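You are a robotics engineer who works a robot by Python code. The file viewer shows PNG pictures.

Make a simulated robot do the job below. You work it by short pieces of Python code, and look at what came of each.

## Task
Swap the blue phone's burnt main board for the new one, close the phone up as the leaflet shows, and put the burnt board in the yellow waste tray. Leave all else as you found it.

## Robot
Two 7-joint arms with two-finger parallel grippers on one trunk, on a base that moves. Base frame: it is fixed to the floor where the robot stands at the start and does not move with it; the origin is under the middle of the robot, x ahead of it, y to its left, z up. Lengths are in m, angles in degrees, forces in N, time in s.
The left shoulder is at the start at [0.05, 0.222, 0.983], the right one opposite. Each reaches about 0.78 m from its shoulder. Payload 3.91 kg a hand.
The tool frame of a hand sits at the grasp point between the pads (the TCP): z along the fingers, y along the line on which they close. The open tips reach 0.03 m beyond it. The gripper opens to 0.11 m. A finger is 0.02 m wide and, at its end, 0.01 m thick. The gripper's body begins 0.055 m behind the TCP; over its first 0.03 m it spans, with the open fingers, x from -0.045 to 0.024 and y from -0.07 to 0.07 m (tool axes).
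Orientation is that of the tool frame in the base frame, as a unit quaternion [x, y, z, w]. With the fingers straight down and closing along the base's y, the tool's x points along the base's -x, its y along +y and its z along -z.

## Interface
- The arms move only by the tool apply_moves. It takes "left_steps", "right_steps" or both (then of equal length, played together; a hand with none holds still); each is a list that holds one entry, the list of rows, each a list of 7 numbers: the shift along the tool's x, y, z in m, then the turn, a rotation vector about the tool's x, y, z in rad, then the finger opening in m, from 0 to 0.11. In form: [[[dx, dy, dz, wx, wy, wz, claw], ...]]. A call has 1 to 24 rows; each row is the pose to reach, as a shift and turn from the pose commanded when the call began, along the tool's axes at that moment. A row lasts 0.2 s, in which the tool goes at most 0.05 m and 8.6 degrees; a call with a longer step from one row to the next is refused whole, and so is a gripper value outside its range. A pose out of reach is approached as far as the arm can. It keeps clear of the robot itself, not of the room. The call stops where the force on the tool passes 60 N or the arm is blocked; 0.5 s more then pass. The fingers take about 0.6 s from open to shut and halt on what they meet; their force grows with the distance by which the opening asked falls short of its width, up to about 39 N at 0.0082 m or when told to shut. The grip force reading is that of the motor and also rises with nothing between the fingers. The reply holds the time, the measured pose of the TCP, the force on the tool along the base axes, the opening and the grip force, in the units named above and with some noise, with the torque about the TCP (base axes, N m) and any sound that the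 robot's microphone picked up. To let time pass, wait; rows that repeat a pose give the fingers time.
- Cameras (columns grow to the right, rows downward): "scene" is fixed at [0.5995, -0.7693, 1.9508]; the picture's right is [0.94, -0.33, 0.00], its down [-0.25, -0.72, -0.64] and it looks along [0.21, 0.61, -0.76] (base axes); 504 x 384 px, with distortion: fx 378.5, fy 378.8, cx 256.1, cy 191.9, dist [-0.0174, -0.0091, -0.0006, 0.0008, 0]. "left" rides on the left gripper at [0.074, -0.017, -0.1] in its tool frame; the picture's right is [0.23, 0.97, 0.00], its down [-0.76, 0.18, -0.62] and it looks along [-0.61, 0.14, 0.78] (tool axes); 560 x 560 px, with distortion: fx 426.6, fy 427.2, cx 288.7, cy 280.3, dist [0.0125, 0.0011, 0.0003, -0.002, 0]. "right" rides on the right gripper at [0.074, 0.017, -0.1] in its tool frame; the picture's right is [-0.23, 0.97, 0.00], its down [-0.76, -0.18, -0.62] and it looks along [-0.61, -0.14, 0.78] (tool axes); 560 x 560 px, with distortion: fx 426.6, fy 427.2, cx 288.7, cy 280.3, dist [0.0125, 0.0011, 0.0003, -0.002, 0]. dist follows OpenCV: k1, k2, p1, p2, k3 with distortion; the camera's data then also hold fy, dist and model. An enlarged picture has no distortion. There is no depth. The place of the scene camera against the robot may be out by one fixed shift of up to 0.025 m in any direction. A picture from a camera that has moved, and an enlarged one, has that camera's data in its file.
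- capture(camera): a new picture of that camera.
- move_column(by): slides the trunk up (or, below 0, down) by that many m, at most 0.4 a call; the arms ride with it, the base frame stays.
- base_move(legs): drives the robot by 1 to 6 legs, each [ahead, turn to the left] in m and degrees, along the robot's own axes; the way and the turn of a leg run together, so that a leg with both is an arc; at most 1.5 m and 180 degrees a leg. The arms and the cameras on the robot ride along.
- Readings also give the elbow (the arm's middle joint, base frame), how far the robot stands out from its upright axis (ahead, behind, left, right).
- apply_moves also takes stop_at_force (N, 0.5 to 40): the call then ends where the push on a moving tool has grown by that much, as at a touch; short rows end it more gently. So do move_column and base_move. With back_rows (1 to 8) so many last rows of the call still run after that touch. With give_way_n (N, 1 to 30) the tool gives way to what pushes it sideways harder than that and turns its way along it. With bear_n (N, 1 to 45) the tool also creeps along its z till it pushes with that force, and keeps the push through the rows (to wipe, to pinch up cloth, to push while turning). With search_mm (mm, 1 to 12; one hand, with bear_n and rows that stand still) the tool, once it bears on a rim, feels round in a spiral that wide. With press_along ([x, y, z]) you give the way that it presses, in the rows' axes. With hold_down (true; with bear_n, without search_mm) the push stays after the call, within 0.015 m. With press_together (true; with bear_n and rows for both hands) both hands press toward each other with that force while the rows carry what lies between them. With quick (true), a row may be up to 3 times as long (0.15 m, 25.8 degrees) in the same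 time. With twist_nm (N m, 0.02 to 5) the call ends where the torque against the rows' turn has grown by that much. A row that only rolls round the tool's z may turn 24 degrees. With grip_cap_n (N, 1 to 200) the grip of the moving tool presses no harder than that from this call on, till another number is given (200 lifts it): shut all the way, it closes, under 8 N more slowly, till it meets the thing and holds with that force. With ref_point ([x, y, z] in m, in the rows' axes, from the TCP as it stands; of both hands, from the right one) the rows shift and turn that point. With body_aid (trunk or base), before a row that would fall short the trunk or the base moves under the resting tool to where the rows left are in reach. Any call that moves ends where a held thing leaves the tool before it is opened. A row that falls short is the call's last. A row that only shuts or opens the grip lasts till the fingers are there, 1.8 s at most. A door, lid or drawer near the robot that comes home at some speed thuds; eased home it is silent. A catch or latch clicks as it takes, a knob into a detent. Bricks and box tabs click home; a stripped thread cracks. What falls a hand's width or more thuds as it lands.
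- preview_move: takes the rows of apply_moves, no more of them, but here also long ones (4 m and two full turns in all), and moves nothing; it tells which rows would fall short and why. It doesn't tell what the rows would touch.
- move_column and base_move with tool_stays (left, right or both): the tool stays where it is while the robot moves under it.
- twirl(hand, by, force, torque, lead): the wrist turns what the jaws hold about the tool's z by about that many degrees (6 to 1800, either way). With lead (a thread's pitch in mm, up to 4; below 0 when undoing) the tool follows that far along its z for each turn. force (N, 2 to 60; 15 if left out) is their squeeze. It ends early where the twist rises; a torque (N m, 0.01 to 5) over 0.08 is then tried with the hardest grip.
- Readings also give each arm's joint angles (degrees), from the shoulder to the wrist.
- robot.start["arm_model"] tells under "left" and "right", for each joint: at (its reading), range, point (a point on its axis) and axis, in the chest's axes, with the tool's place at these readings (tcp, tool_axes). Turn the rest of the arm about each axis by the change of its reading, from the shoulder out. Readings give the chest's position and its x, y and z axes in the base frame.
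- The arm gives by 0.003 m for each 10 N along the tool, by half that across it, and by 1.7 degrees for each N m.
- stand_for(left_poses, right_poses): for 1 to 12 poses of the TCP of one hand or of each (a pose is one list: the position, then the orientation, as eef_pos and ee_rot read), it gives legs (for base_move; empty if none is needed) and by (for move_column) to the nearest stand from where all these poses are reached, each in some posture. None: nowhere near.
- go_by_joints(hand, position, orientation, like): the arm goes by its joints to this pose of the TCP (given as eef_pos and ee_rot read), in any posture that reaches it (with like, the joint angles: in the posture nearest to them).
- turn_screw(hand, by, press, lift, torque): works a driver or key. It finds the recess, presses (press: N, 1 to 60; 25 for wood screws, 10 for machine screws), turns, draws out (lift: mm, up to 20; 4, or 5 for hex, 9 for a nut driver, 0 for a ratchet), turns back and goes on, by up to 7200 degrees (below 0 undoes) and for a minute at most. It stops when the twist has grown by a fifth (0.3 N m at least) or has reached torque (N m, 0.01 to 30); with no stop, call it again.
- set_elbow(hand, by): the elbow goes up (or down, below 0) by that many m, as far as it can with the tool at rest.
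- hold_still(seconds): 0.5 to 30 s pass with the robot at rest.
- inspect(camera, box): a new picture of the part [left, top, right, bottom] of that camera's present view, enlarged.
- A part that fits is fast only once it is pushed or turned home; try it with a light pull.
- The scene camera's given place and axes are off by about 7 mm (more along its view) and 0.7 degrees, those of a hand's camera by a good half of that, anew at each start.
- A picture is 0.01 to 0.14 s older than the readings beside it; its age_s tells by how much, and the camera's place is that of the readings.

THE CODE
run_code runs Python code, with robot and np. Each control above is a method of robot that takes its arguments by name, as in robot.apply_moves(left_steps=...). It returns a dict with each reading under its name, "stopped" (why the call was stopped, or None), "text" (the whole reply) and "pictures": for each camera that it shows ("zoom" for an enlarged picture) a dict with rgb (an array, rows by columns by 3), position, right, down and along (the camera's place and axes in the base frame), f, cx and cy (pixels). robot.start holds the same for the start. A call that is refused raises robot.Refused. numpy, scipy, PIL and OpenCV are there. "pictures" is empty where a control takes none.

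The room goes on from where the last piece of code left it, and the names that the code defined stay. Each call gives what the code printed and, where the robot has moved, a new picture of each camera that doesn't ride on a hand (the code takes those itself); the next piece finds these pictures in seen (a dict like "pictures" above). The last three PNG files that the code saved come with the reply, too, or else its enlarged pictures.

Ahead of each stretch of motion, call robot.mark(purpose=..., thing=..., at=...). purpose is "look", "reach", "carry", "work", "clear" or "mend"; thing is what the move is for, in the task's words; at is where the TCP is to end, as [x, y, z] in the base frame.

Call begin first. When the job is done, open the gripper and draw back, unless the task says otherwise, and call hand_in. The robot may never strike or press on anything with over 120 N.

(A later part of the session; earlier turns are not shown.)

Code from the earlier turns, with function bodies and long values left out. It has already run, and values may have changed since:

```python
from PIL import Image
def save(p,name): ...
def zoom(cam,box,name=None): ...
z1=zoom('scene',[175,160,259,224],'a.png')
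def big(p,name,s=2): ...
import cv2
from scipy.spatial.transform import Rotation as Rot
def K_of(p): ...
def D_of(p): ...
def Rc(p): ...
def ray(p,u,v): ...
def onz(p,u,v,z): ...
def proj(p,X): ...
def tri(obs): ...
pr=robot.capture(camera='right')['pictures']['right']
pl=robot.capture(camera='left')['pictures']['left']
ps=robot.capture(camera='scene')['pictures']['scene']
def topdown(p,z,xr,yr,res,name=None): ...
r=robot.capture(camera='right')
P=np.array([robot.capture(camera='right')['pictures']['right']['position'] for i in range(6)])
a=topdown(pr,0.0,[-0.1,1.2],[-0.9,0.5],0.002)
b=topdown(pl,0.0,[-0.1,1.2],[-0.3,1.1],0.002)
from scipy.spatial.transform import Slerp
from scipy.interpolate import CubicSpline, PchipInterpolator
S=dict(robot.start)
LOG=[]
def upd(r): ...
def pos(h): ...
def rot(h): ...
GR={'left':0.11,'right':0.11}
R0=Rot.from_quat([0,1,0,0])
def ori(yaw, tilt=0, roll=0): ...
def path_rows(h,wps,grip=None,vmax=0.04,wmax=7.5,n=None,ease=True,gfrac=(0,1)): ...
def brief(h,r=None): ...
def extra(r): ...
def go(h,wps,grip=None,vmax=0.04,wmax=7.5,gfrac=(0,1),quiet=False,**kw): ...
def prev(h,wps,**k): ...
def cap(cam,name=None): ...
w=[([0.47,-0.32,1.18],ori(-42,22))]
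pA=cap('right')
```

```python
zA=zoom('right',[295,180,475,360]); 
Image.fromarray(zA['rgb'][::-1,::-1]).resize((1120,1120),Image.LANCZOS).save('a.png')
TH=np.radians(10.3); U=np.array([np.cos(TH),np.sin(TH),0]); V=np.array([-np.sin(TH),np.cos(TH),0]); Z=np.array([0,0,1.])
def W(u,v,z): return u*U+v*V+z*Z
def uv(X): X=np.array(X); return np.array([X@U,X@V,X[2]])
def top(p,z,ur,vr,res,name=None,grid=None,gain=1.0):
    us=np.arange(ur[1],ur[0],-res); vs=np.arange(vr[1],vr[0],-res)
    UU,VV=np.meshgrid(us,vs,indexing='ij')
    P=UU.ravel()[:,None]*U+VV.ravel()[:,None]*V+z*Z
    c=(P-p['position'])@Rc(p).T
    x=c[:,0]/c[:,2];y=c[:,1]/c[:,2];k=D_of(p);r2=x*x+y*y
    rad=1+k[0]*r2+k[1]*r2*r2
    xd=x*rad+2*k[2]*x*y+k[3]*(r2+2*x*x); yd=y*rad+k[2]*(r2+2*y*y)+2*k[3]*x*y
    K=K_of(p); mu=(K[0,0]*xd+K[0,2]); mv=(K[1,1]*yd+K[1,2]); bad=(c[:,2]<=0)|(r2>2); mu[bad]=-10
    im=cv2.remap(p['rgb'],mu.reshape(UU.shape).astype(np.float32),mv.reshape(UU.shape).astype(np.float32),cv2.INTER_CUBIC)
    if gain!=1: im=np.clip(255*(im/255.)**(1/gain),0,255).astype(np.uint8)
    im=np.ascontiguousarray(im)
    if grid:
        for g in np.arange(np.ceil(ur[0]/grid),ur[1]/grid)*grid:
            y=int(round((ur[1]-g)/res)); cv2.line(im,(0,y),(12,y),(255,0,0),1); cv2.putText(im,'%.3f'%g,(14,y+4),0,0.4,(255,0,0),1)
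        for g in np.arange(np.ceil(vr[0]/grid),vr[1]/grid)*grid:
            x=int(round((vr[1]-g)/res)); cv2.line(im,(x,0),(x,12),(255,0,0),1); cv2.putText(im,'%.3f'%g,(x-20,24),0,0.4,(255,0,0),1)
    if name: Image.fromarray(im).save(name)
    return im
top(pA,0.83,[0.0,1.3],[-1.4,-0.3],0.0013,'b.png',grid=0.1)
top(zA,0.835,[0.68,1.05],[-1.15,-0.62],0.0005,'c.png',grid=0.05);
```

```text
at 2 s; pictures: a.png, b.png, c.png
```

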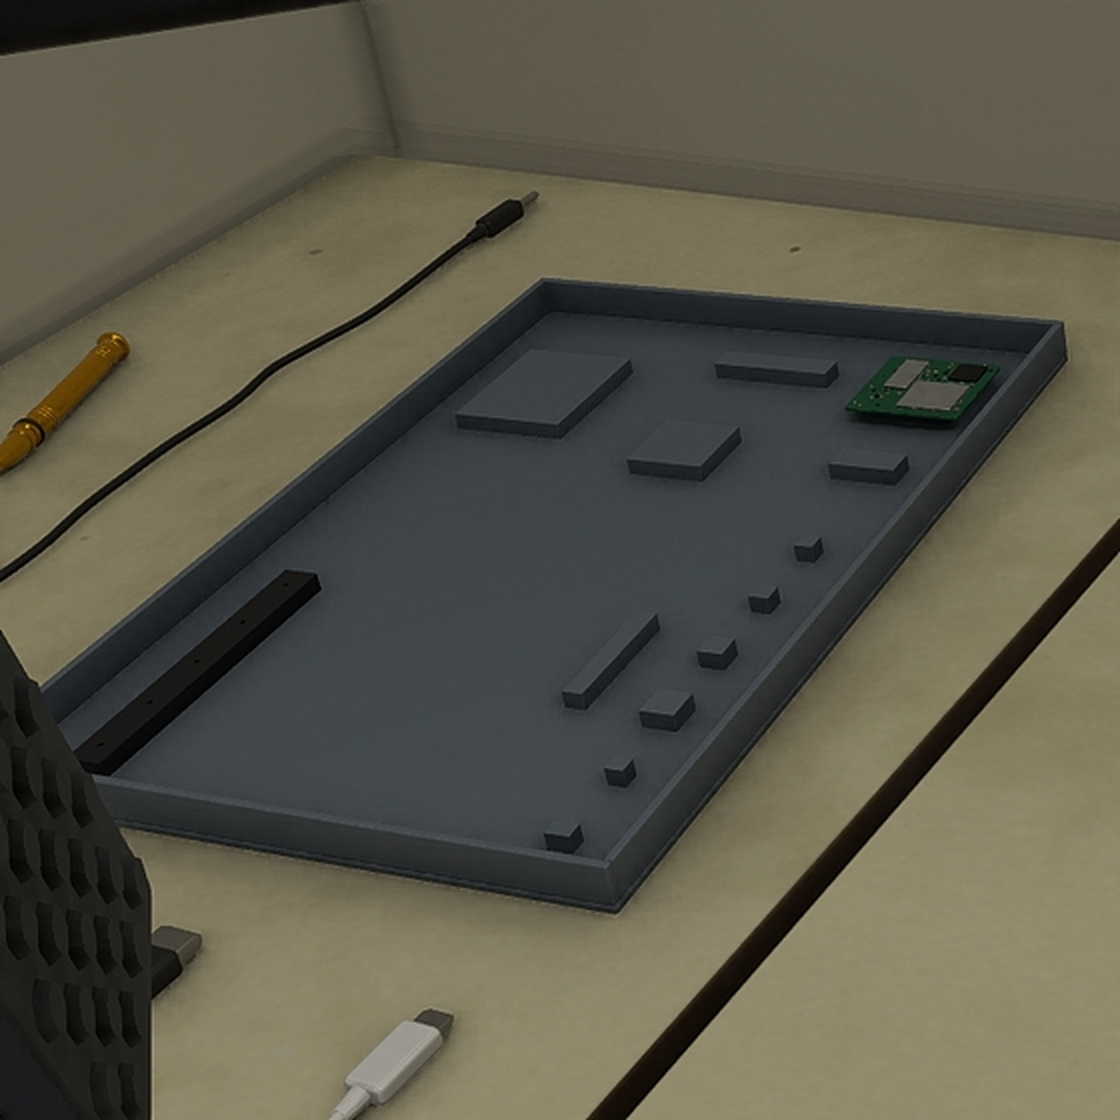

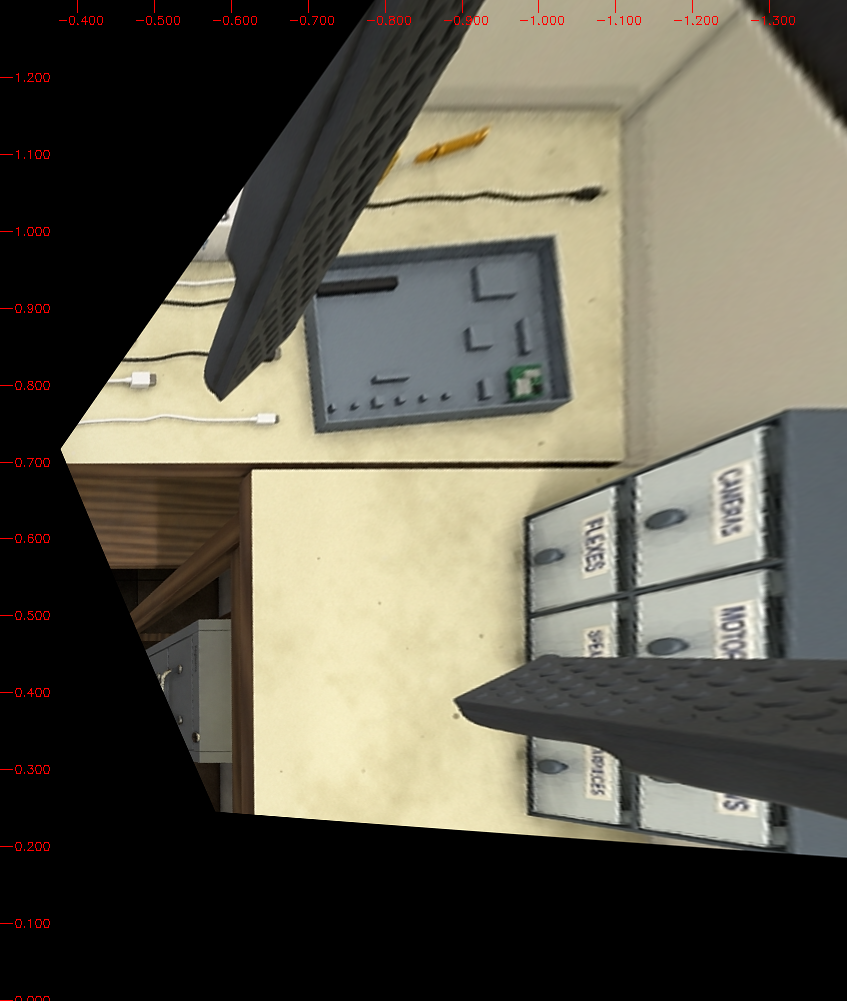

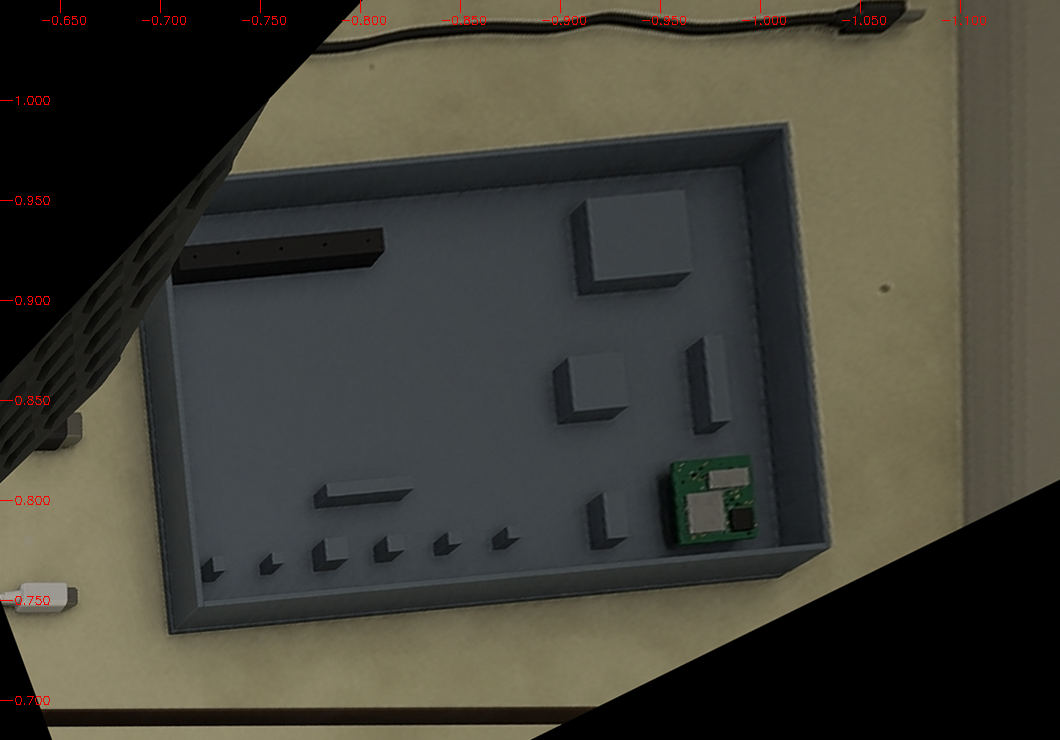

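```python
zd=zoom('scene',[420,320,504,384]); big(zd,'a.png')
zb=zoom('right',[290,255,383,348]); top(zb,0.837,[0.75,0.85],[-1.03,-0.92],0.00012,'b.png',grid=0.02)
top(z1,0.845,[0.70,0.84],[-0.12,0.14],0.00025,'c.png',grid=0.02);
```

```text
at 2 s; pictures: a.png, b.png, c.png
```

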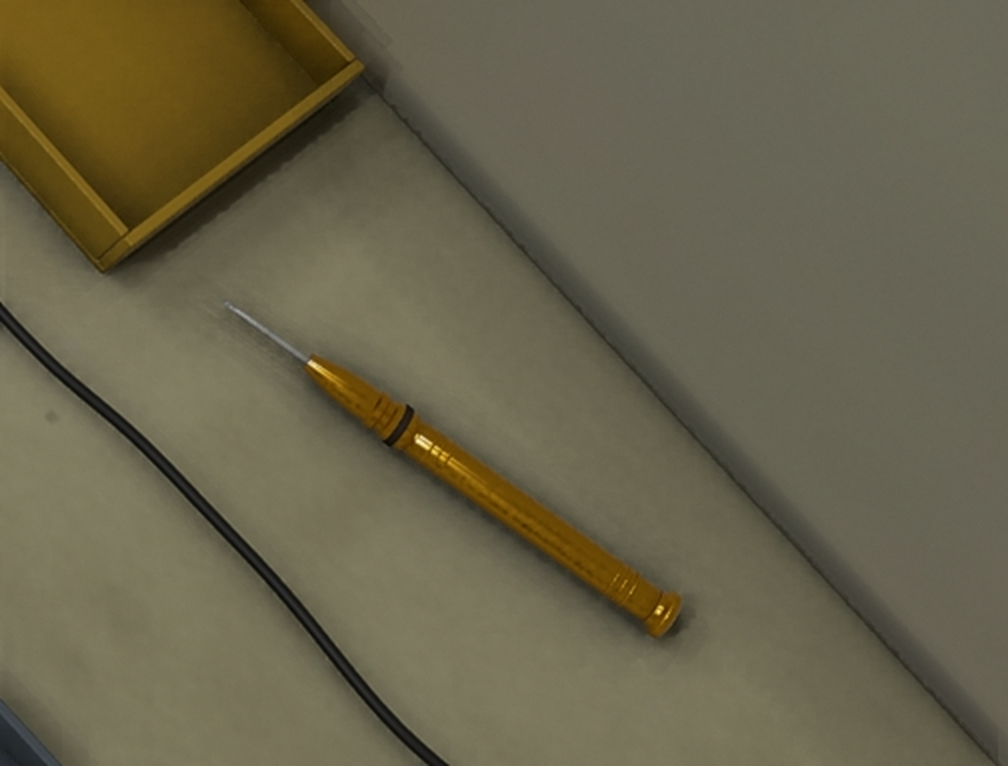

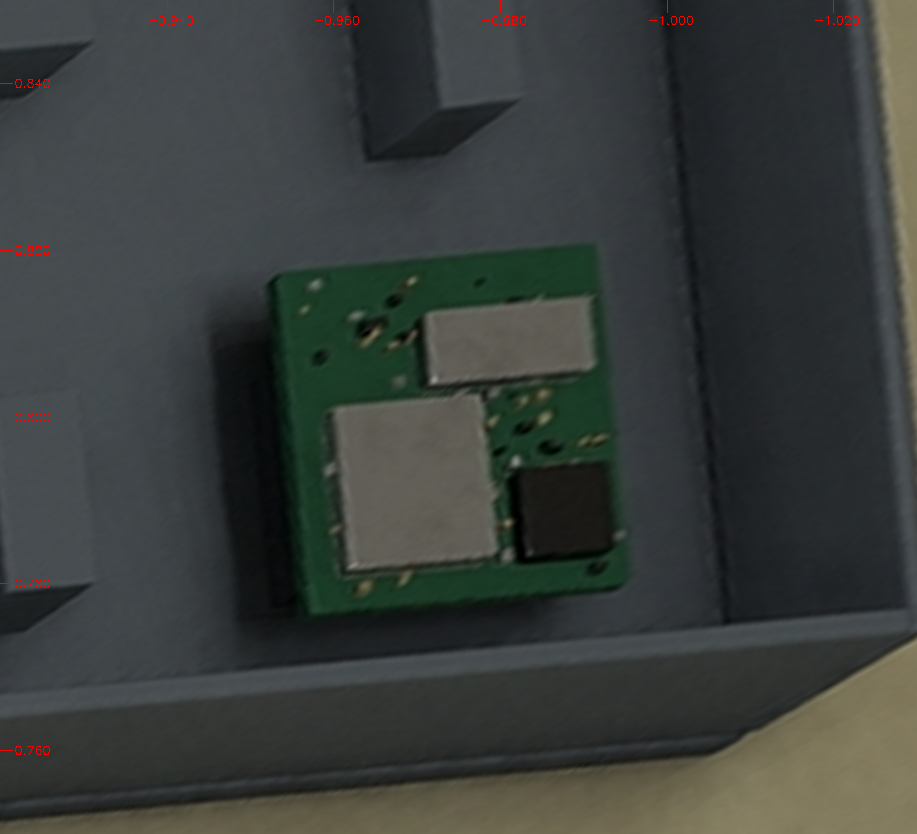

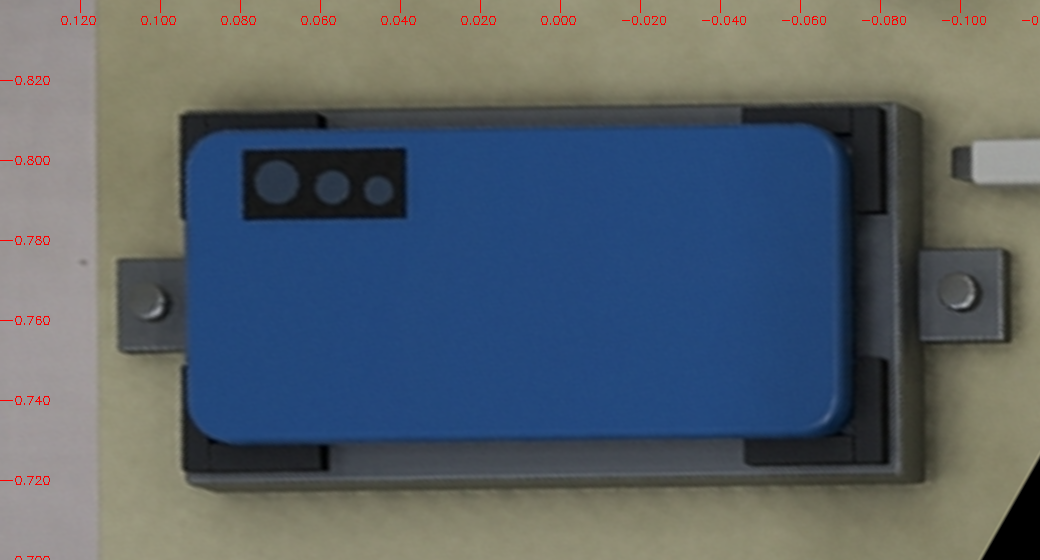

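```python
w=[([0.33,-0.40,1.18],ori(-100,22))]
prev('right',w)
robot.mark(purpose='look',thing='tools on the side table',at=w[-1][0])
go('right',w)
pB=cap('right'); Image.fromarray(pB['rgb'][::-1,::-1]).resize((1120,1120),Image.LANCZOS).save('a.png')
top(pB,0.83,[-0.8,0.8],[-1.4,-0.3],0.0016,'b.png',grid=0.1);
```

```text
8 right hand would fall short: row 6, 7, 8 (row 6: joint 1, 3, 6 at its end (1 is at the shoulder); short by 0.018 m and 6.0 degrees; another posture of the arm reaches the last pose; with body_aid the robot looks for a place from which the rows are in reach)
right t 3.4 pos [ 0.3704 -0.3777  1.1804] F [-0.6, 0.1, 0.0] w 0.1101 ff 0.0 J [169.5, 33.7, -145.4, 73.3, -60.8, 115.5, -87.8] stop None
  > right hand out of reach, approached as far as the arm can: row 6 (row 6: joint 1, 3, 6 at its end (1 is at the shoulder); short by 0.016 m and 6.0 degrees)
  > right joints allow a turn about the tool's z of: [260.0, -80.0]
at 3 s; pictures: scene, a.png, b.png
```

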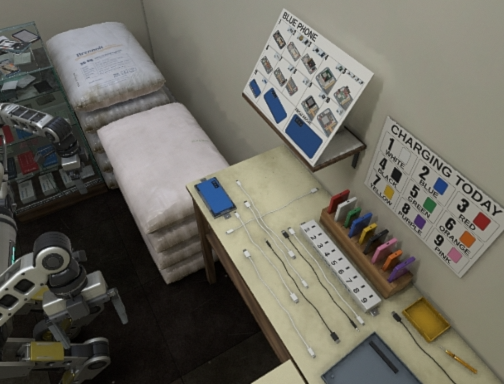

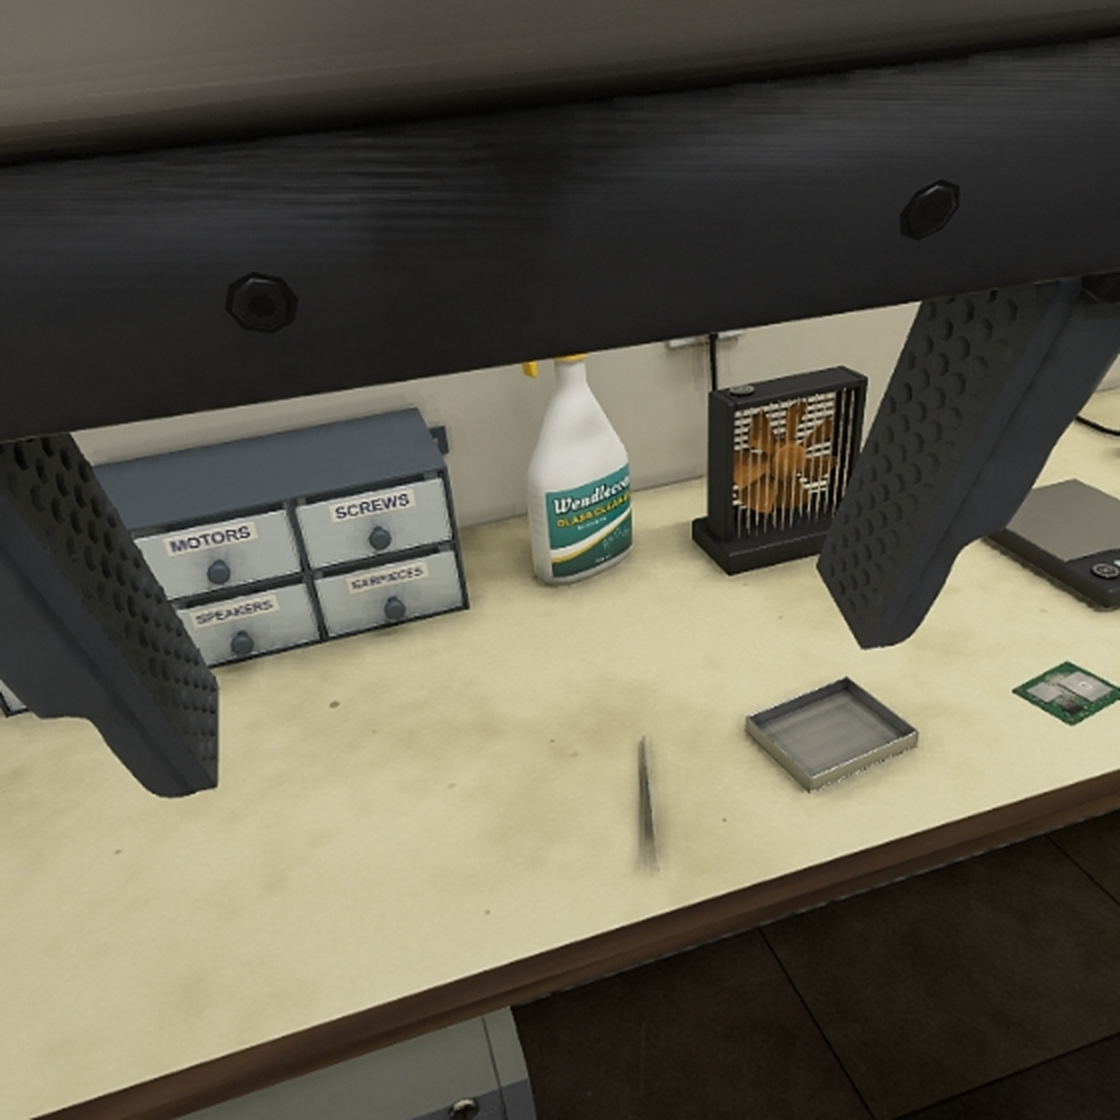

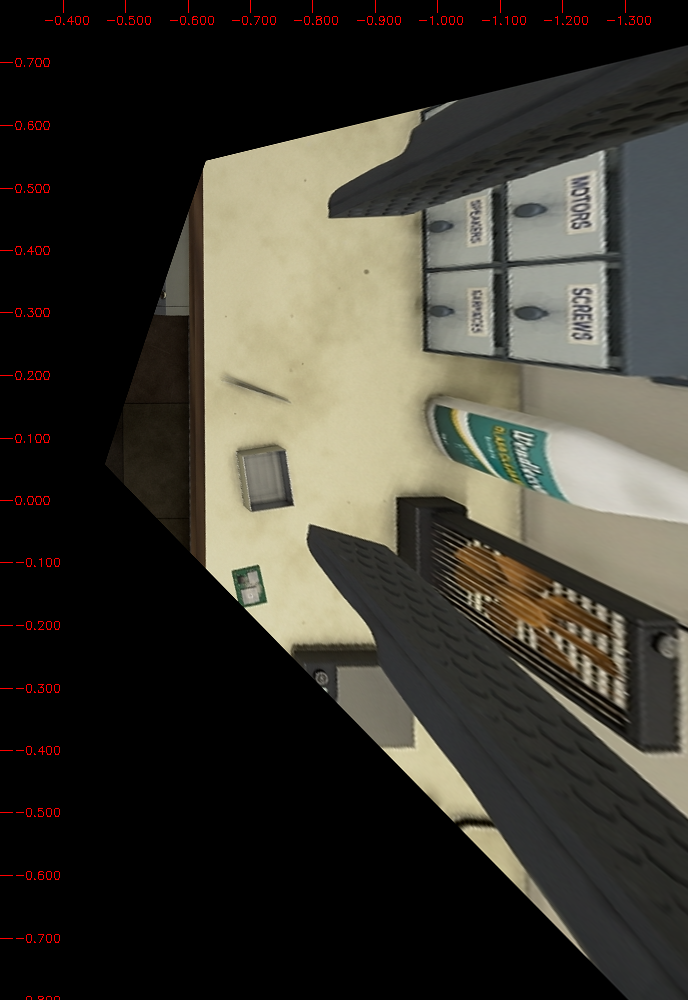

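```python
def flip(p,name,s=2):
    im=Image.fromarray(p['rgb'][::-1,::-1]); im.resize((im.width*s,im.height*s),Image.LANCZOS).save(name)
flip(zoom('right',[0,180,220,400]),'a.png')
big(zoom('scene',[0,0,168,128]),'b.png')
big(zoom('scene',[270,110,396,206]),'c.png')
```

```text
at 3 s; pictures: a.png, b.png, c.png
```

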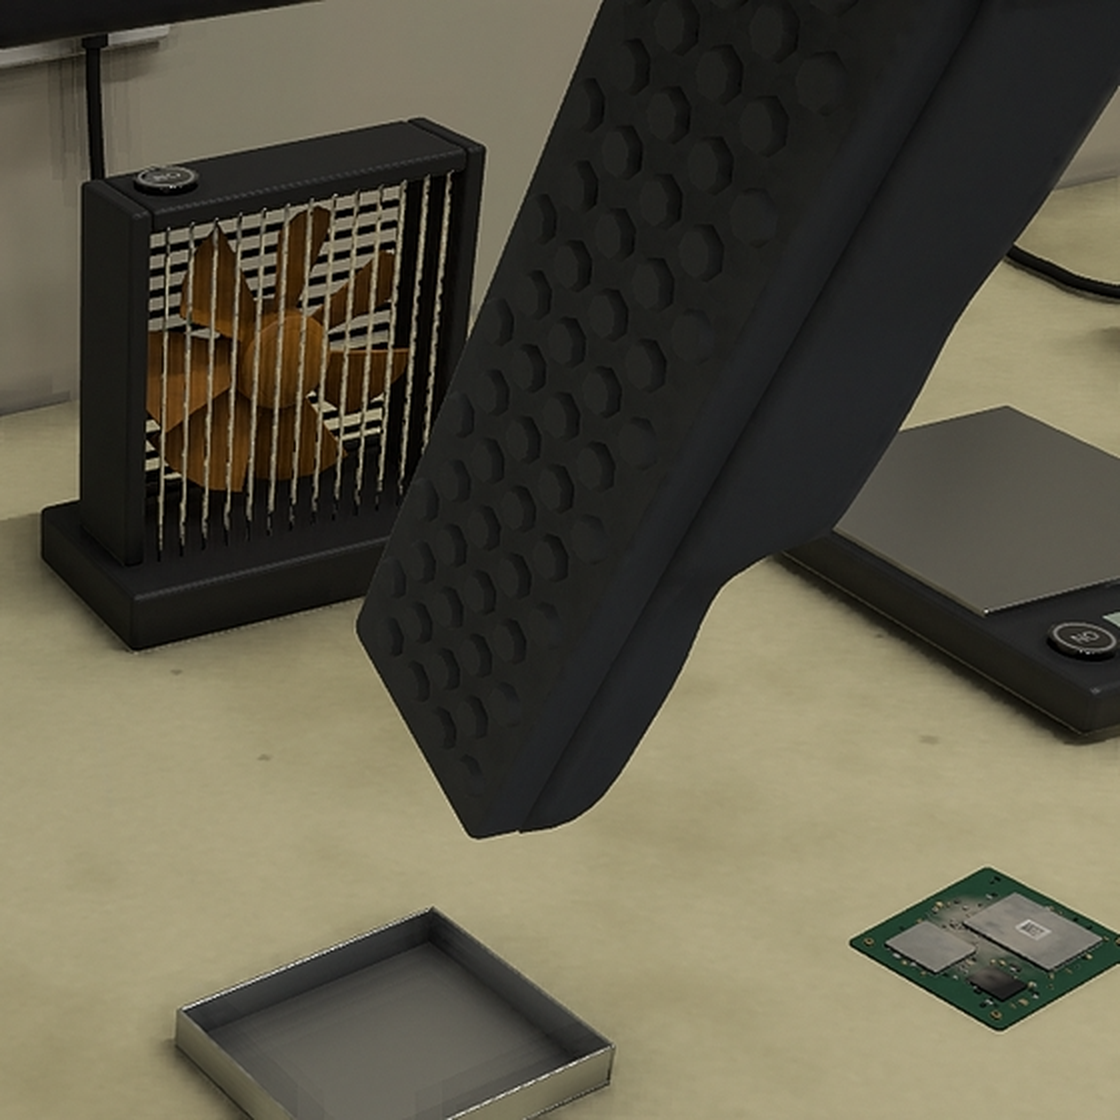

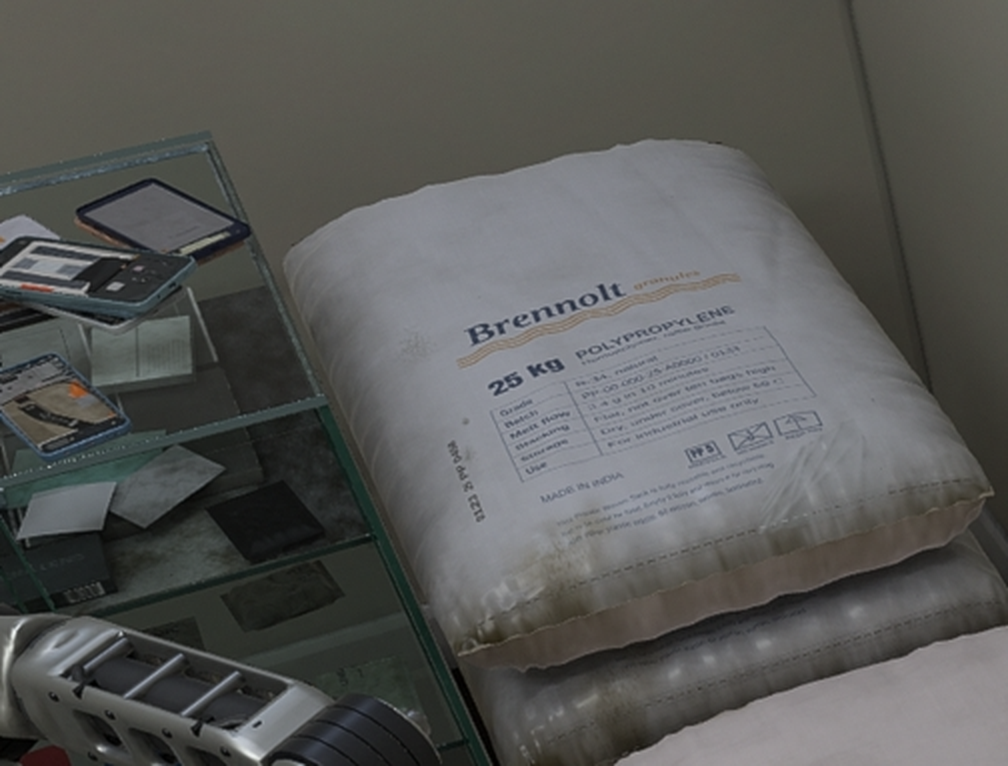

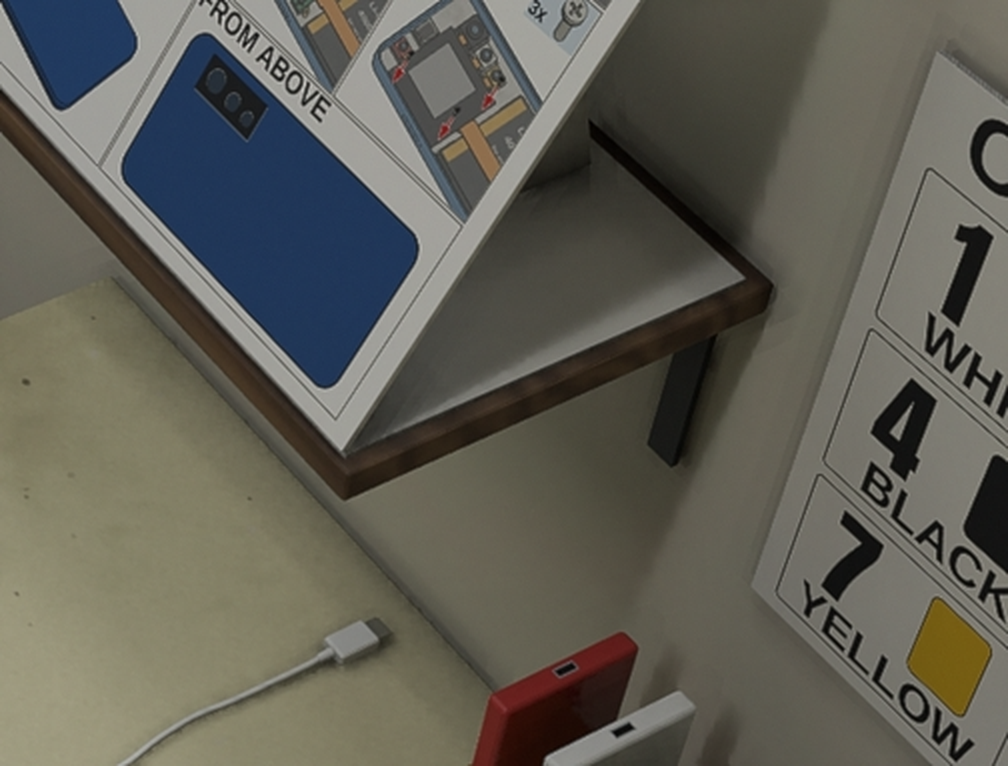

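```python
w=[(pos('right'),rot('right')*Rot.from_euler('z',62,degrees=True))]
pv=prev('right',w)
if 'every row' in pv['text']:
    robot.mark(purpose='look',thing='screwdriver on the side table',at=list(w[-1][0]))
    go('right',w)
    pC=cap('right'); flip(pC,'a.png')
    top(pC,0.83,[-1.4,0.4],[-1.4,0.0],0.0018,'b.png',grid=0.1);
```

```text
9 every row is in reach
right t 5.7 pos [ 0.3705 -0.3789  1.1799] F [-0.3, -0.1, 0.0] w 0.1101 ff 0.1 J [169.9, 33.2, -146.7, 73.2, -60.1, 114.9, -26.4] stop None
  > right joints allow a turn about the tool's z of: [0.0, -140.0]
at 6 s; pictures: scene, a.png, b.png
```

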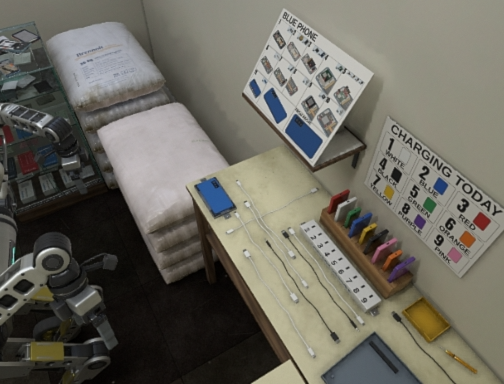

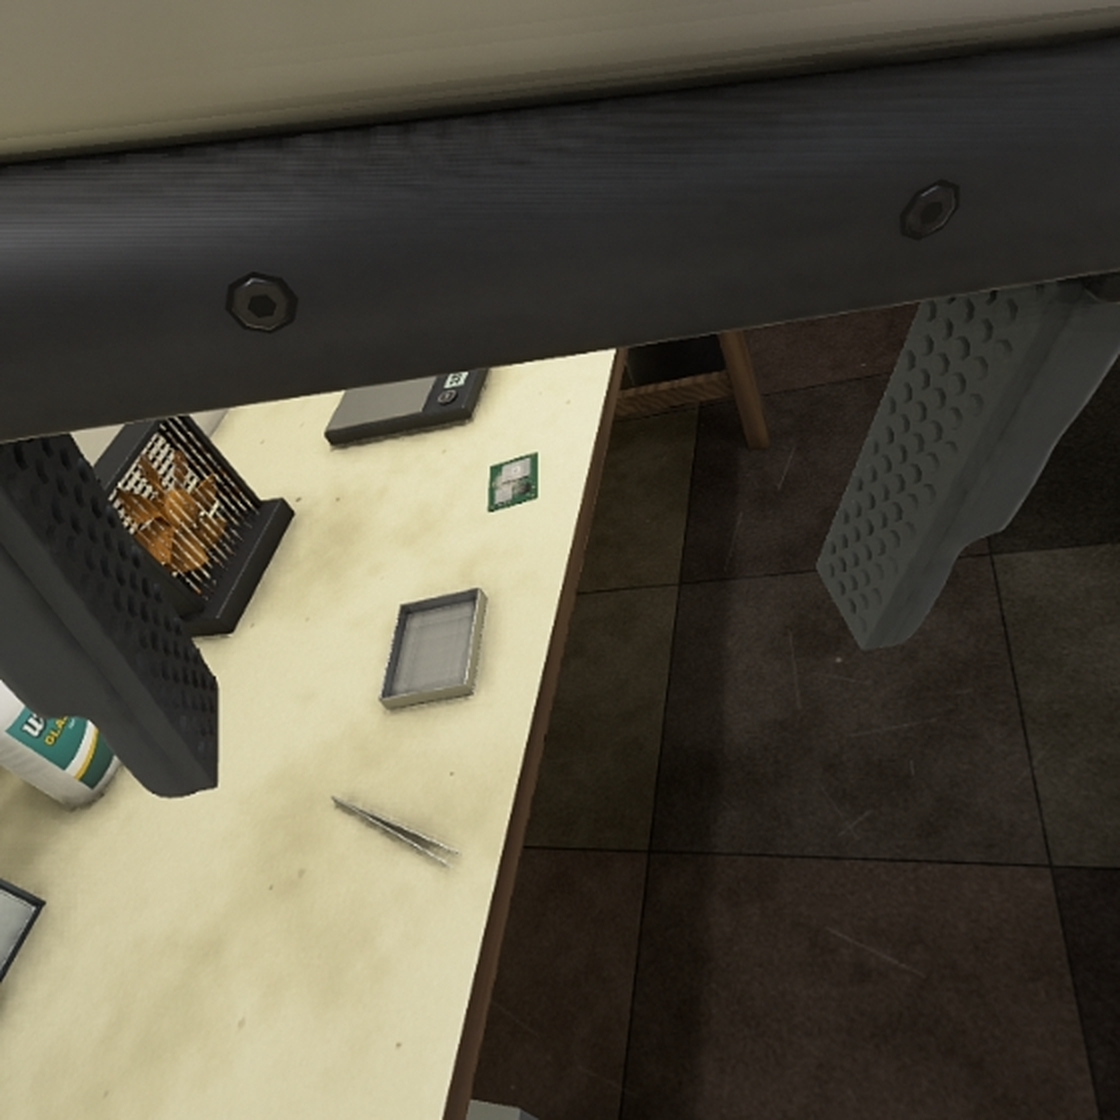

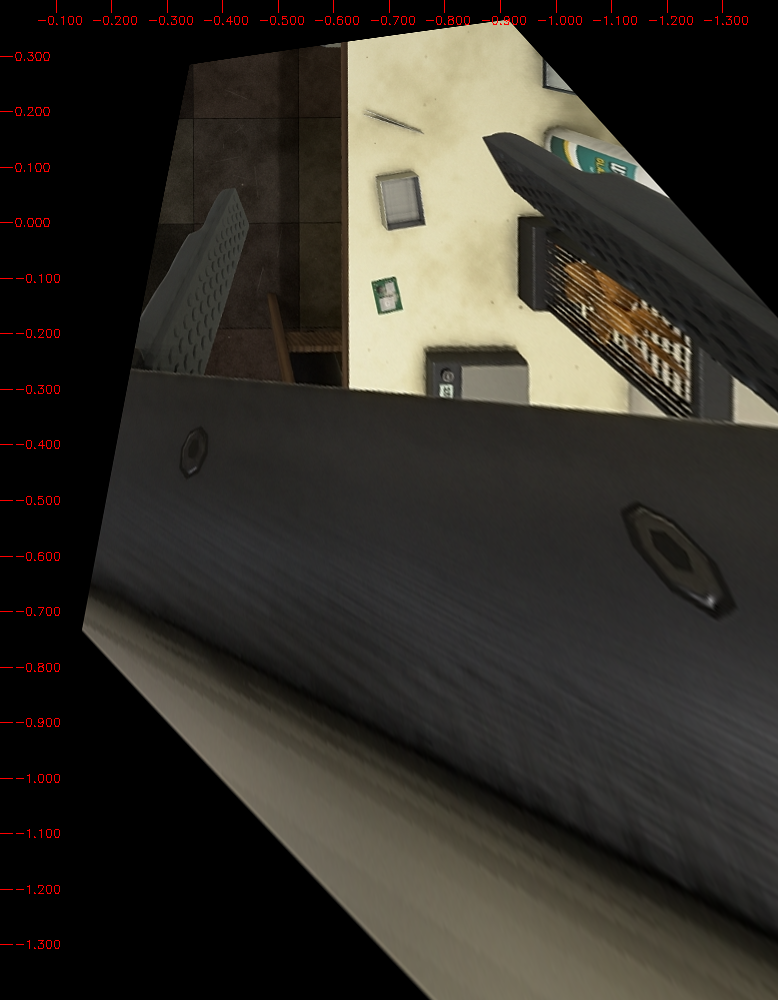

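```python
r0=rot('right'); print(r0.as_matrix())
wr=pos('right')-0.19*r0.apply([0,0,1])
for a in (22,28):
  for sh in ([0,0,0],[0.02,-0.02,-0.02],[-0.03,-0.05,-0.03]):
    r1=r0*Rot.from_euler('y',-a,degrees=True)
    p1=wr+0.19*r1.apply([0,0,1])+sh
    print(a,sh,p1,r1.apply([-0.61,-0.14,0.78])); prev('right',[(p1,r1)])
```

```text
[[ 0.8294  0.5571  0.0428]
 [ 0.5309 -0.7619 -0.3711]
 [-0.1741  0.3305 -0.9276]]
22 [0, 0, 0] [ 0.3109 -0.4116  1.2051] [-0.7682 -0.5323 -0.3558]
3 right hand would fall short: row 1, 2, 3 (row 1: joint 1, 3, 6 at its end (1 is at the shoulder); short by 0.025 m and 7.0 degrees; another posture of the arm reaches the last pose; with body_aid the robot looks for a place from which the rows are in reach)
22 [0.02, -0.02, -0.02] [ 0.3309 -0.4316  1.1851] [-0.7682 -0.5323 -0.3558]
3 right hand would fall short: row 1, 2, 3 (row 1: joint 1, 3, 6 at its end (1 is at the shoulder); short by 0.023 m and 7.0 degrees; another posture of the arm reaches the last pose; with body_aid the robot looks for a place from which the rows are in reach)
22 [-0.03, -0.05, -0.03] [ 0.2809 -0.4616  1.1751] [-0.7682 -0.5323 -0.3558]
4 right hand would fall short: row 1, 2, 3, 4 (row 1: joint 1, 3, 6 at its end (1 is at the shoulder); short by 0.026 m and 5.0 degrees; another posture of the arm reaches the last pose; with body_aid the robot looks for a place from which the rows are in reach)
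28 [0, 0, 0] [ 0.2956 -0.418   1.2161] [-0.8112 -0.523  -0.2619]
5 right hand would fall short: row 1, 2, 3, 4, 5 (row 1: joint 1, 3, 6 at its end (1 is at the shoulder); short by 0.015 m and 4.0 degrees; another posture of the arm reaches the last pose; with body_aid the robot looks for a place from which the rows are in reach)
28 [0.02, -0.02, -0.02] [ 0.3156 -0.438   1.1961] [-0.8112 -0.523  -0.2619]
5 right hand would fall short: row 1, 2, 3, 4, 5 (row 1: joint 1, 3, 6 at its end (1 is at the shoulder); short by 0.013 m and 4.0 degrees; another posture of the arm reaches the last pose; with body_aid the robot looks for a place from which the rows are in reach)
28 [-0.03, -0.05, -0.03] [ 0.2656 -0.468   1.1861] [-0.8112 -0.523  -0.2619]
5 right hand would fall short: row 1, 2, 3, 4, 5 (row 1: joint 1, 3, 6 at its end (1 is at the shoulder); short by 0.022 m and 4.0 degrees; another posture of the arm reaches the last pose; with body_aid the robot looks for a place from which the rows are in reach)
at 6 s; pictures: scene
```

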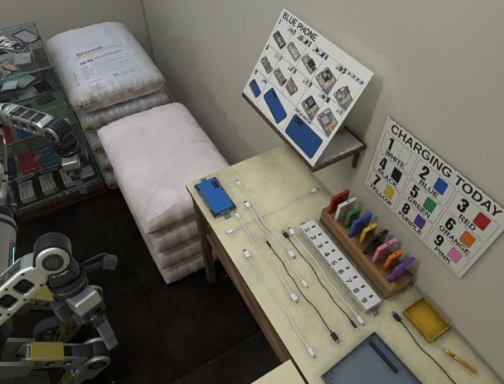

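```python
from scipy.optimize import least_squares
AM=robot.start['arm_model']
def fk_chest(h,q,full=False):
    m=AM[h]; R=np.eye(3); t=np.zeros(3); pts=[]
    for i in range(7):
        a=np.array(m['axis'][i]); a=a/np.linalg.norm(a); p=np.array(m['point'][i])
        pts.append(R@p+t)
        Ri=Rot.from_rotvec(a*np.radians(q[i]-m['at'][i])).as_matrix()
        t=R@(p-Ri@p)+t; R=R@Ri
    P=R@np.array(m['tcp'])+t; Rt=R@np.array(m['tool_axes']).T
    return (P,Rt,pts) if full else (P,Rt)
def chest():
    return np.array(S['chest position']),np.array(S['chest axes']).T
def fk(h,q,ch=None):
    c,A=ch or chest(); P,R,pts=fk_chest(h,q,True); return c+A@P,A@R,[c+A@p for p in pts]
P,R,pts=fk('right',S['right_joint angles']); print(P,pos('right'),np.degrees((Rot.from_matrix(R).inv()*rot('right')).magnitude()))
def ik(h,P,R,q0,ch=None,wq=1e-4,margin=3):
    lo,hi=np.array(AM[h]['range']).T; lo=lo+margin; hi=hi-margin
    q0=np.clip(np.array(q0,float),lo+1e-3,hi-1e-3); Rm=R.as_matrix()
    def f(q):
        p,r,_=fk(h,q,ch); return np.r_[(p-P)*10,Rot.from_matrix(r.T@Rm).as_rotvec(),(q-q0)*wq]
    s=least_squares(f,q0,bounds=(lo,hi),max_nfev=60,x_scale=30)
    return s.x,np.linalg.norm(s.fun[:6])
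def iks(h,P,R,ch=None,n=25,seed=0):
    rng=np.random.default_rng(seed); lo,hi=np.array(AM[h]['range']).T; out=[]
    for i in range(n):
        q,e=ik(h,P,R,rng.uniform(lo,hi),ch,wq=1e-5)
        if e<0.01: out.append((min((q-lo).min(),(hi-q).min()),q))
    out.sort(key=lambda x:-x[0]); return out
for P,R in [([0.2,-0.52,1.15],ori(-140,35)),([0.1,-0.55,1.15],ori(-140,35)),([0.35,-0.3,0.9],ori(0))]:
    print(P)
    for m,q in iks('right',np.array(P),R)[:8]: print(round(m),q.round(0),fk('right',q)[2][3])
```

```text
[ 0.37   -0.3778  1.1785] [ 0.3705 -0.3789  1.1799] 0.11075362157594658
[0.2, -0.52, 1.15]
19 [ 120.   -4.   57.   85. -144.  -95.   33.] [ 0.3035 -0.2156  1.1384]
18 [ 121.   -5.   59.   85.   35.   94. -146.] [ 0.3005 -0.2122  1.1429]
18 [ 117.   -2.   53.   85. -141.  -97.   31.] [ 0.3103 -0.225   1.1268]
11 [ 140.  -12.   85.   85.   11.   86. -126.] [ 0.2366 -0.1814  1.2108]
11 [ 147.  -12.   93.   85.    4.   85. -120.] [ 0.2132 -0.181   1.228 ]
11 [ 110.    4.   43.   85.   48.  104. -156.] [ 0.3228 -0.2544  1.097 ]
11 [ 110.    4.   42.   85. -132. -104.   23.] [ 0.323  -0.2551  1.0963]
9 [ 108.    5.   40.   85.   50.  106. -158.] [ 0.3246 -0.2627  1.0899]
[0.1, -0.55, 1.15]
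25 [ 119.    8.   45.   92. -136.  -90.   13.] [ 0.2991 -0.2775  1.1354]
19 [ 131.   -1.   60.   92.   28.   80. -153.] [ 0.2672 -0.2311  1.1857]
14 [ 155.   -9.   87.   92.   -2.   75. -128.] [ 0.1749 -0.1966  1.2515]
13 [ 109.   20.   32.   92. -122. -102.    3.] [ 0.3045 -0.3348  1.0874]
12 [ 109.   21.   31.   92. -121. -103.    3.] [ 0.304  -0.3379  1.0852]
12 [ 131.   -2.   60.   92. -152.  -80.   27.] [ 0.2669 -0.2308  1.1861]
11 [ 124.    4.   51.   92.   37.   86. -161.] [ 0.2889 -0.2564  1.1565]
8 [ 121.    6.   48.   92.   41.   88. -164.] [ 0.2945 -0.2666  1.1461]
[0.35, -0.3, 0.9]
24 [ -21.  120.   31.  120.  -63.   82. -139.] [ 0.1224 -0.4747  1.1215]
24 [-27. 116.  39. 120. 114. -86.  43.] [ 0.1278 -0.4839  1.1   ]
22 [-17. 125.  23. 120. 121. -77.  38.] [ 0.1173 -0.4617  1.1451]
16 [ 145.   68. -131.  120.  -69.   91. -135.] [ 0.1338 -0.4908  1.0782]
16 [-13. 131.  16. 120. 126. -71.  34.] [ 0.1124 -0.4409  1.1739]
3 [  84.   70.  -60.  120.  -79.  112. -129.] [ 0.1685 -0.4949  0.9787]
3 [  84.   70.  -60.  120.  101. -112.   51.] [ 0.1685 -0.4949  0.9786]
3 [  84.   70.  -60.  120.  101. -112.   51.] [ 0.1685 -0.4949  0.9786]
at 6 s; pictures: none, as the robot has not moved
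```

```python
zz=zoom('scene',[0,230,200,384]); im=np.clip(255*(zz['rgb']/255.)**0.6,0,255).astype(np.uint8)
Image.fromarray(im).resize((1008,768),Image.LANCZOS).save('a.png')
print(S['stands out'])
# lower shelf corner: left cam / right cam at start
print(tri([(pr,521,124),(pl,238,244)]))
def P7(P,R): return [float(x) for x in np.r_[P,R.as_quat()]]
for name,rp in dict(a=[W(0.78,0.06,0.88),W(0.925,-0.76,0.95)],b=[W(0.78,0.06,0.88),W(0.925,-0.76,0.95),W(0.795,-0.975,0.87)],c=[W(0.78,0.06,0.88)]).items():
    r=robot.stand_for(left_poses=[P7(W(0.77,0.02,0.88),ori(10))],right_poses=[P7(p,ori(10)) for p in rp]); print(name,r['text'])
```

```text
[0.461, 0.293, 0.487, 0.447]
(array([0.7083, 0.2184, 0.488 ]), [0.0044, 0.0044])
a legs: [[0.0, -18.4], [0.4743, 0.0], [0.0, 48.4]]
by: 0.1
b legs: None
by: None
c legs: [[0.0, -9.5], [0.4562, 0.0], [0.0, 39.5]]
by: 0.1
at 6 s; pictures: scene, a.png
```

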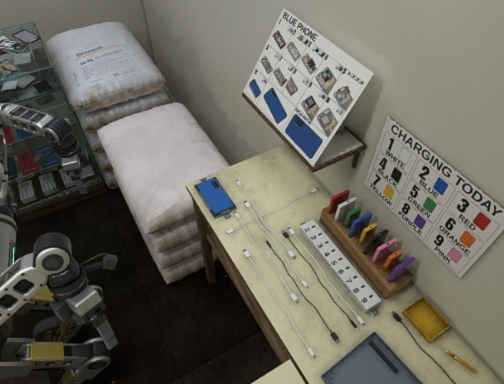

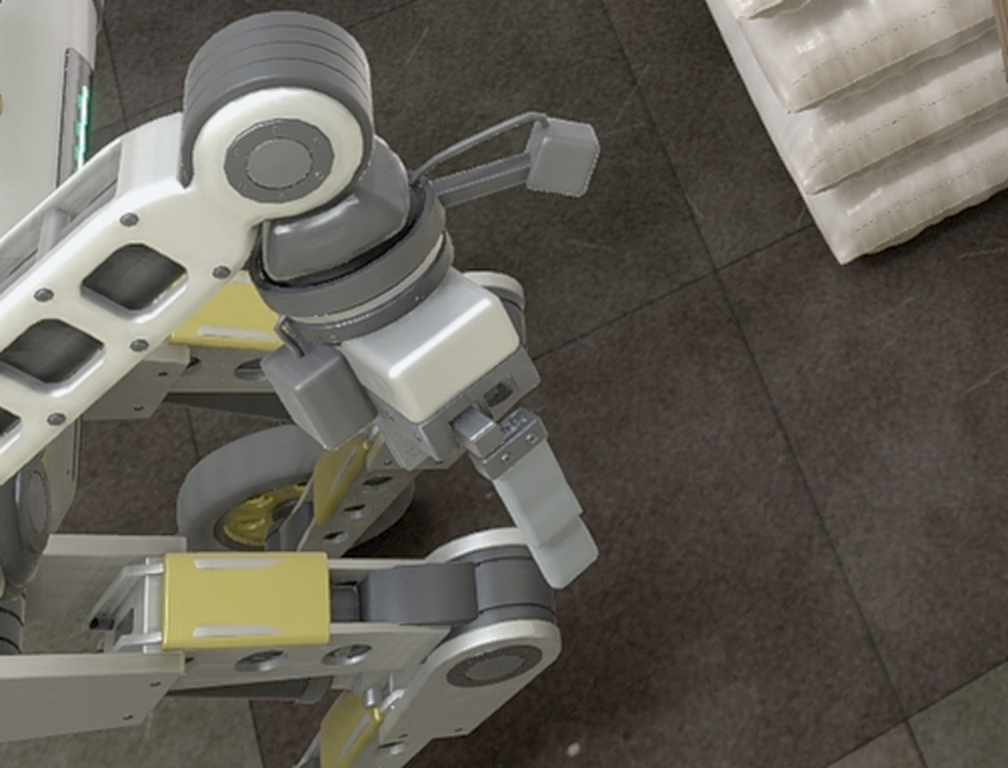

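```python
# hand-camera model
def camtool(p,h):
    R=rot(h).as_matrix(); return R.T@(np.array(p['position'])-pos(h)), Rc(p)@R
CT={'right':camtool(pC,'right'),'left':camtool(cap('left'),'left')}
print(CT)
def vcam(h,P,R):
    t,A=CT[h]; Rm=R.as_matrix(); B=A@Rm.T
    return dict(position=np.array(P)+Rm@t,right=B[0],down=B[1],along=B[2],f=426.6,fy=427.2,cx=288.7,cy=280.3,dist=np.array([0.0125,0.0011,0.0003,-0.002,0]))
mask=np.zeros((560,560),np.uint8)
cv2.fillPoly(mask,[np.array([(0,425),(560,335),(560,560),(0,560)]),np.array([(0,380),(60,295),(110,236),(135,236),(153,277),(100,410),(0,425)]),np.array([(450,165),(485,160),(560,200),(560,340),(522,342),(450,220)])],1)
def vis(p,X):
    c=(X-p['position'])@Rc(p).T; q=np.atleast_2d(proj(p,X)); ok=(c[:,2]>0)&(q>=0).all(1)&(q<559).all(1)
    o=np.zeros(len(X),bool); o[ok]=mask[q[ok,1].astype(int),q[ok,0].astype(int)]==0; return o
G=np.array([W(u,v,z) for u in np.arange(-0.9,-0.29,0.05) for v in np.arange(-1.1,-0.63,0.05) for z in (0.83,0.93)])
for turn in (-18,-30,-40,-50,-60):
    T=Rot.from_euler('z',turn,degrees=True)
    print(turn,[(a,round(vis(vcam('right',T.apply(pos('right')),T*rot('right')*Rot.from_euler('z',-a,degrees=True)),G).mean(),2)) for a in (30,45,62,75,90,105)])
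for z in (0.3,0.4,0.5): print(z,onz(zz,278,300,z),onz(zz,262,155,z))
```

```text
{'right': (array([ 0.0733,  0.0166, -0.1013]), array([[-0.2271,  0.9739, -0.0014],
       [-0.7627, -0.1787, -0.6217],
       [-0.6058, -0.1401,  0.7833]])), 'left': (array([ 0.0731, -0.0172, -0.1006]), array([[ 0.2269,  0.974 , -0.0015],
       [-0.7634,  0.1769, -0.6214],
       [-0.6049,  0.1421,  0.7835]]))}
-18 [(30, np.float64(0.46)), (45, np.float64(0.52)), (62, np.float64(0.41)), (75, np.float64(0.25)), (90, np.float64(0.14)), (105, np.float64(0.05))]
-30 [(30, np.float64(0.7)), (45, np.float64(0.83)), (62, np.float64(0.73)), (75, np.float64(0.61)), (90, np.float64(0.46)), (105, np.float64(0.3))]
-40 [(30, np.float64(0.72)), (45, np.float64(0.83)), (62, np.float64(0.94)), (75, np.float64(0.83)), (90, np.float64(0.72)), (105, np.float64(0.61))]
-50 [(30, np.float64(0.54)), (45, np.float64(0.75)), (62, np.float64(0.86)), (75, np.float64(0.93)), (90, np.float64(0.89)), (105, np.float64(0.83))]
-60 [(30, np.float64(0.24)), (45, np.float64(0.39)), (62, np.float64(0.63)), (75, np.float64(0.75)), (90, np.float64(0.85)), (105, np.float64(0.89))]
0.3 [ 0.1815 -0.0884  0.3   ] [0.1776 0.196  0.3   ]
0.4 [ 0.2068 -0.1296  0.4   ] [0.2032 0.1376 0.4   ]
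0.5 [ 0.2321 -0.1709  0.5   ] [0.2287 0.0791 0.5   ]
at 6 s; pictures: none, as the robot has not moved
```

```python
w=[(pos('right'),rot('right')*Rot.from_euler('z',-62,degrees=True))]
robot.mark(purpose='look',thing='screwdriver on the side table',at=[0.04,-0.53,1.18])
go('right',w)
r=upd(robot.base_move(legs=[[0,-40]])); print(r['text'])
pD=cap('right'); flip(pD,'a.png')
top(pD,0.83,[-1.4,0.4],[-1.4,0.0],0.0018,'b.png',grid=0.1);
```

```text
right t 8.0 pos [ 0.3709 -0.3787  1.1798] F [0.8, 0.5, -0.5] w 0.1101 ff 0.0 J [169.3, 33.8, -145.3, 73.2, -61.1, 115.5, -88.1] stop None
  > right joints allow a turn about the tool's z of: [0.0, -80.0]
time_s: 10.4
left_eef_pos: [0.4007, -0.046, 1.0365]
left_ee_rot: [0.345, 0.939, 0.0, 0.0]
left_force: [0.8, -2.0, -0.5]
left_moment: [0.01, -0.01, 0.02]
left_grip_width: 0.11
left_finger_force: 0.1
left_joint angles: [-13.8, 137.5, 43.0, 108.3, 139.9, -92.0, 43.7]
left_elbow: [0.3588, 0.2358, 1.2019]
right_eef_pos: [0.0379, -0.5288, 1.18]
right_ee_rot: [0.866, 0.462, -0.17, 0.089]
right_force: [-0.3, -0.1, -0.8]
right_moment: [-0.01, 0.03, 0.03]
right_grip_width: 0.1101
right_finger_force: 0.1
right_joint angles: [169.3, 33.8, -145.3, 73.3, -61.2, 115.5, -88.0]
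right_elbow: [-0.1598, -0.3605, 1.2283]
trunk travel left (down, up): [-0.225, 0.258]
robot x, y, heading: [-0.0023, -0.0004, -40.6]
stands out: [0.442, 0.293, 0.487, 0.449]
chest position: [-0.0003, 0.0008, 0.9822]
chest axes: [[0.762, -0.6475, 0.0], [0.6475, 0.762, -0.0001], [0.0001, 0.0001, 1.0]]
at 10 s; pictures: scene, a.png, b.png
```

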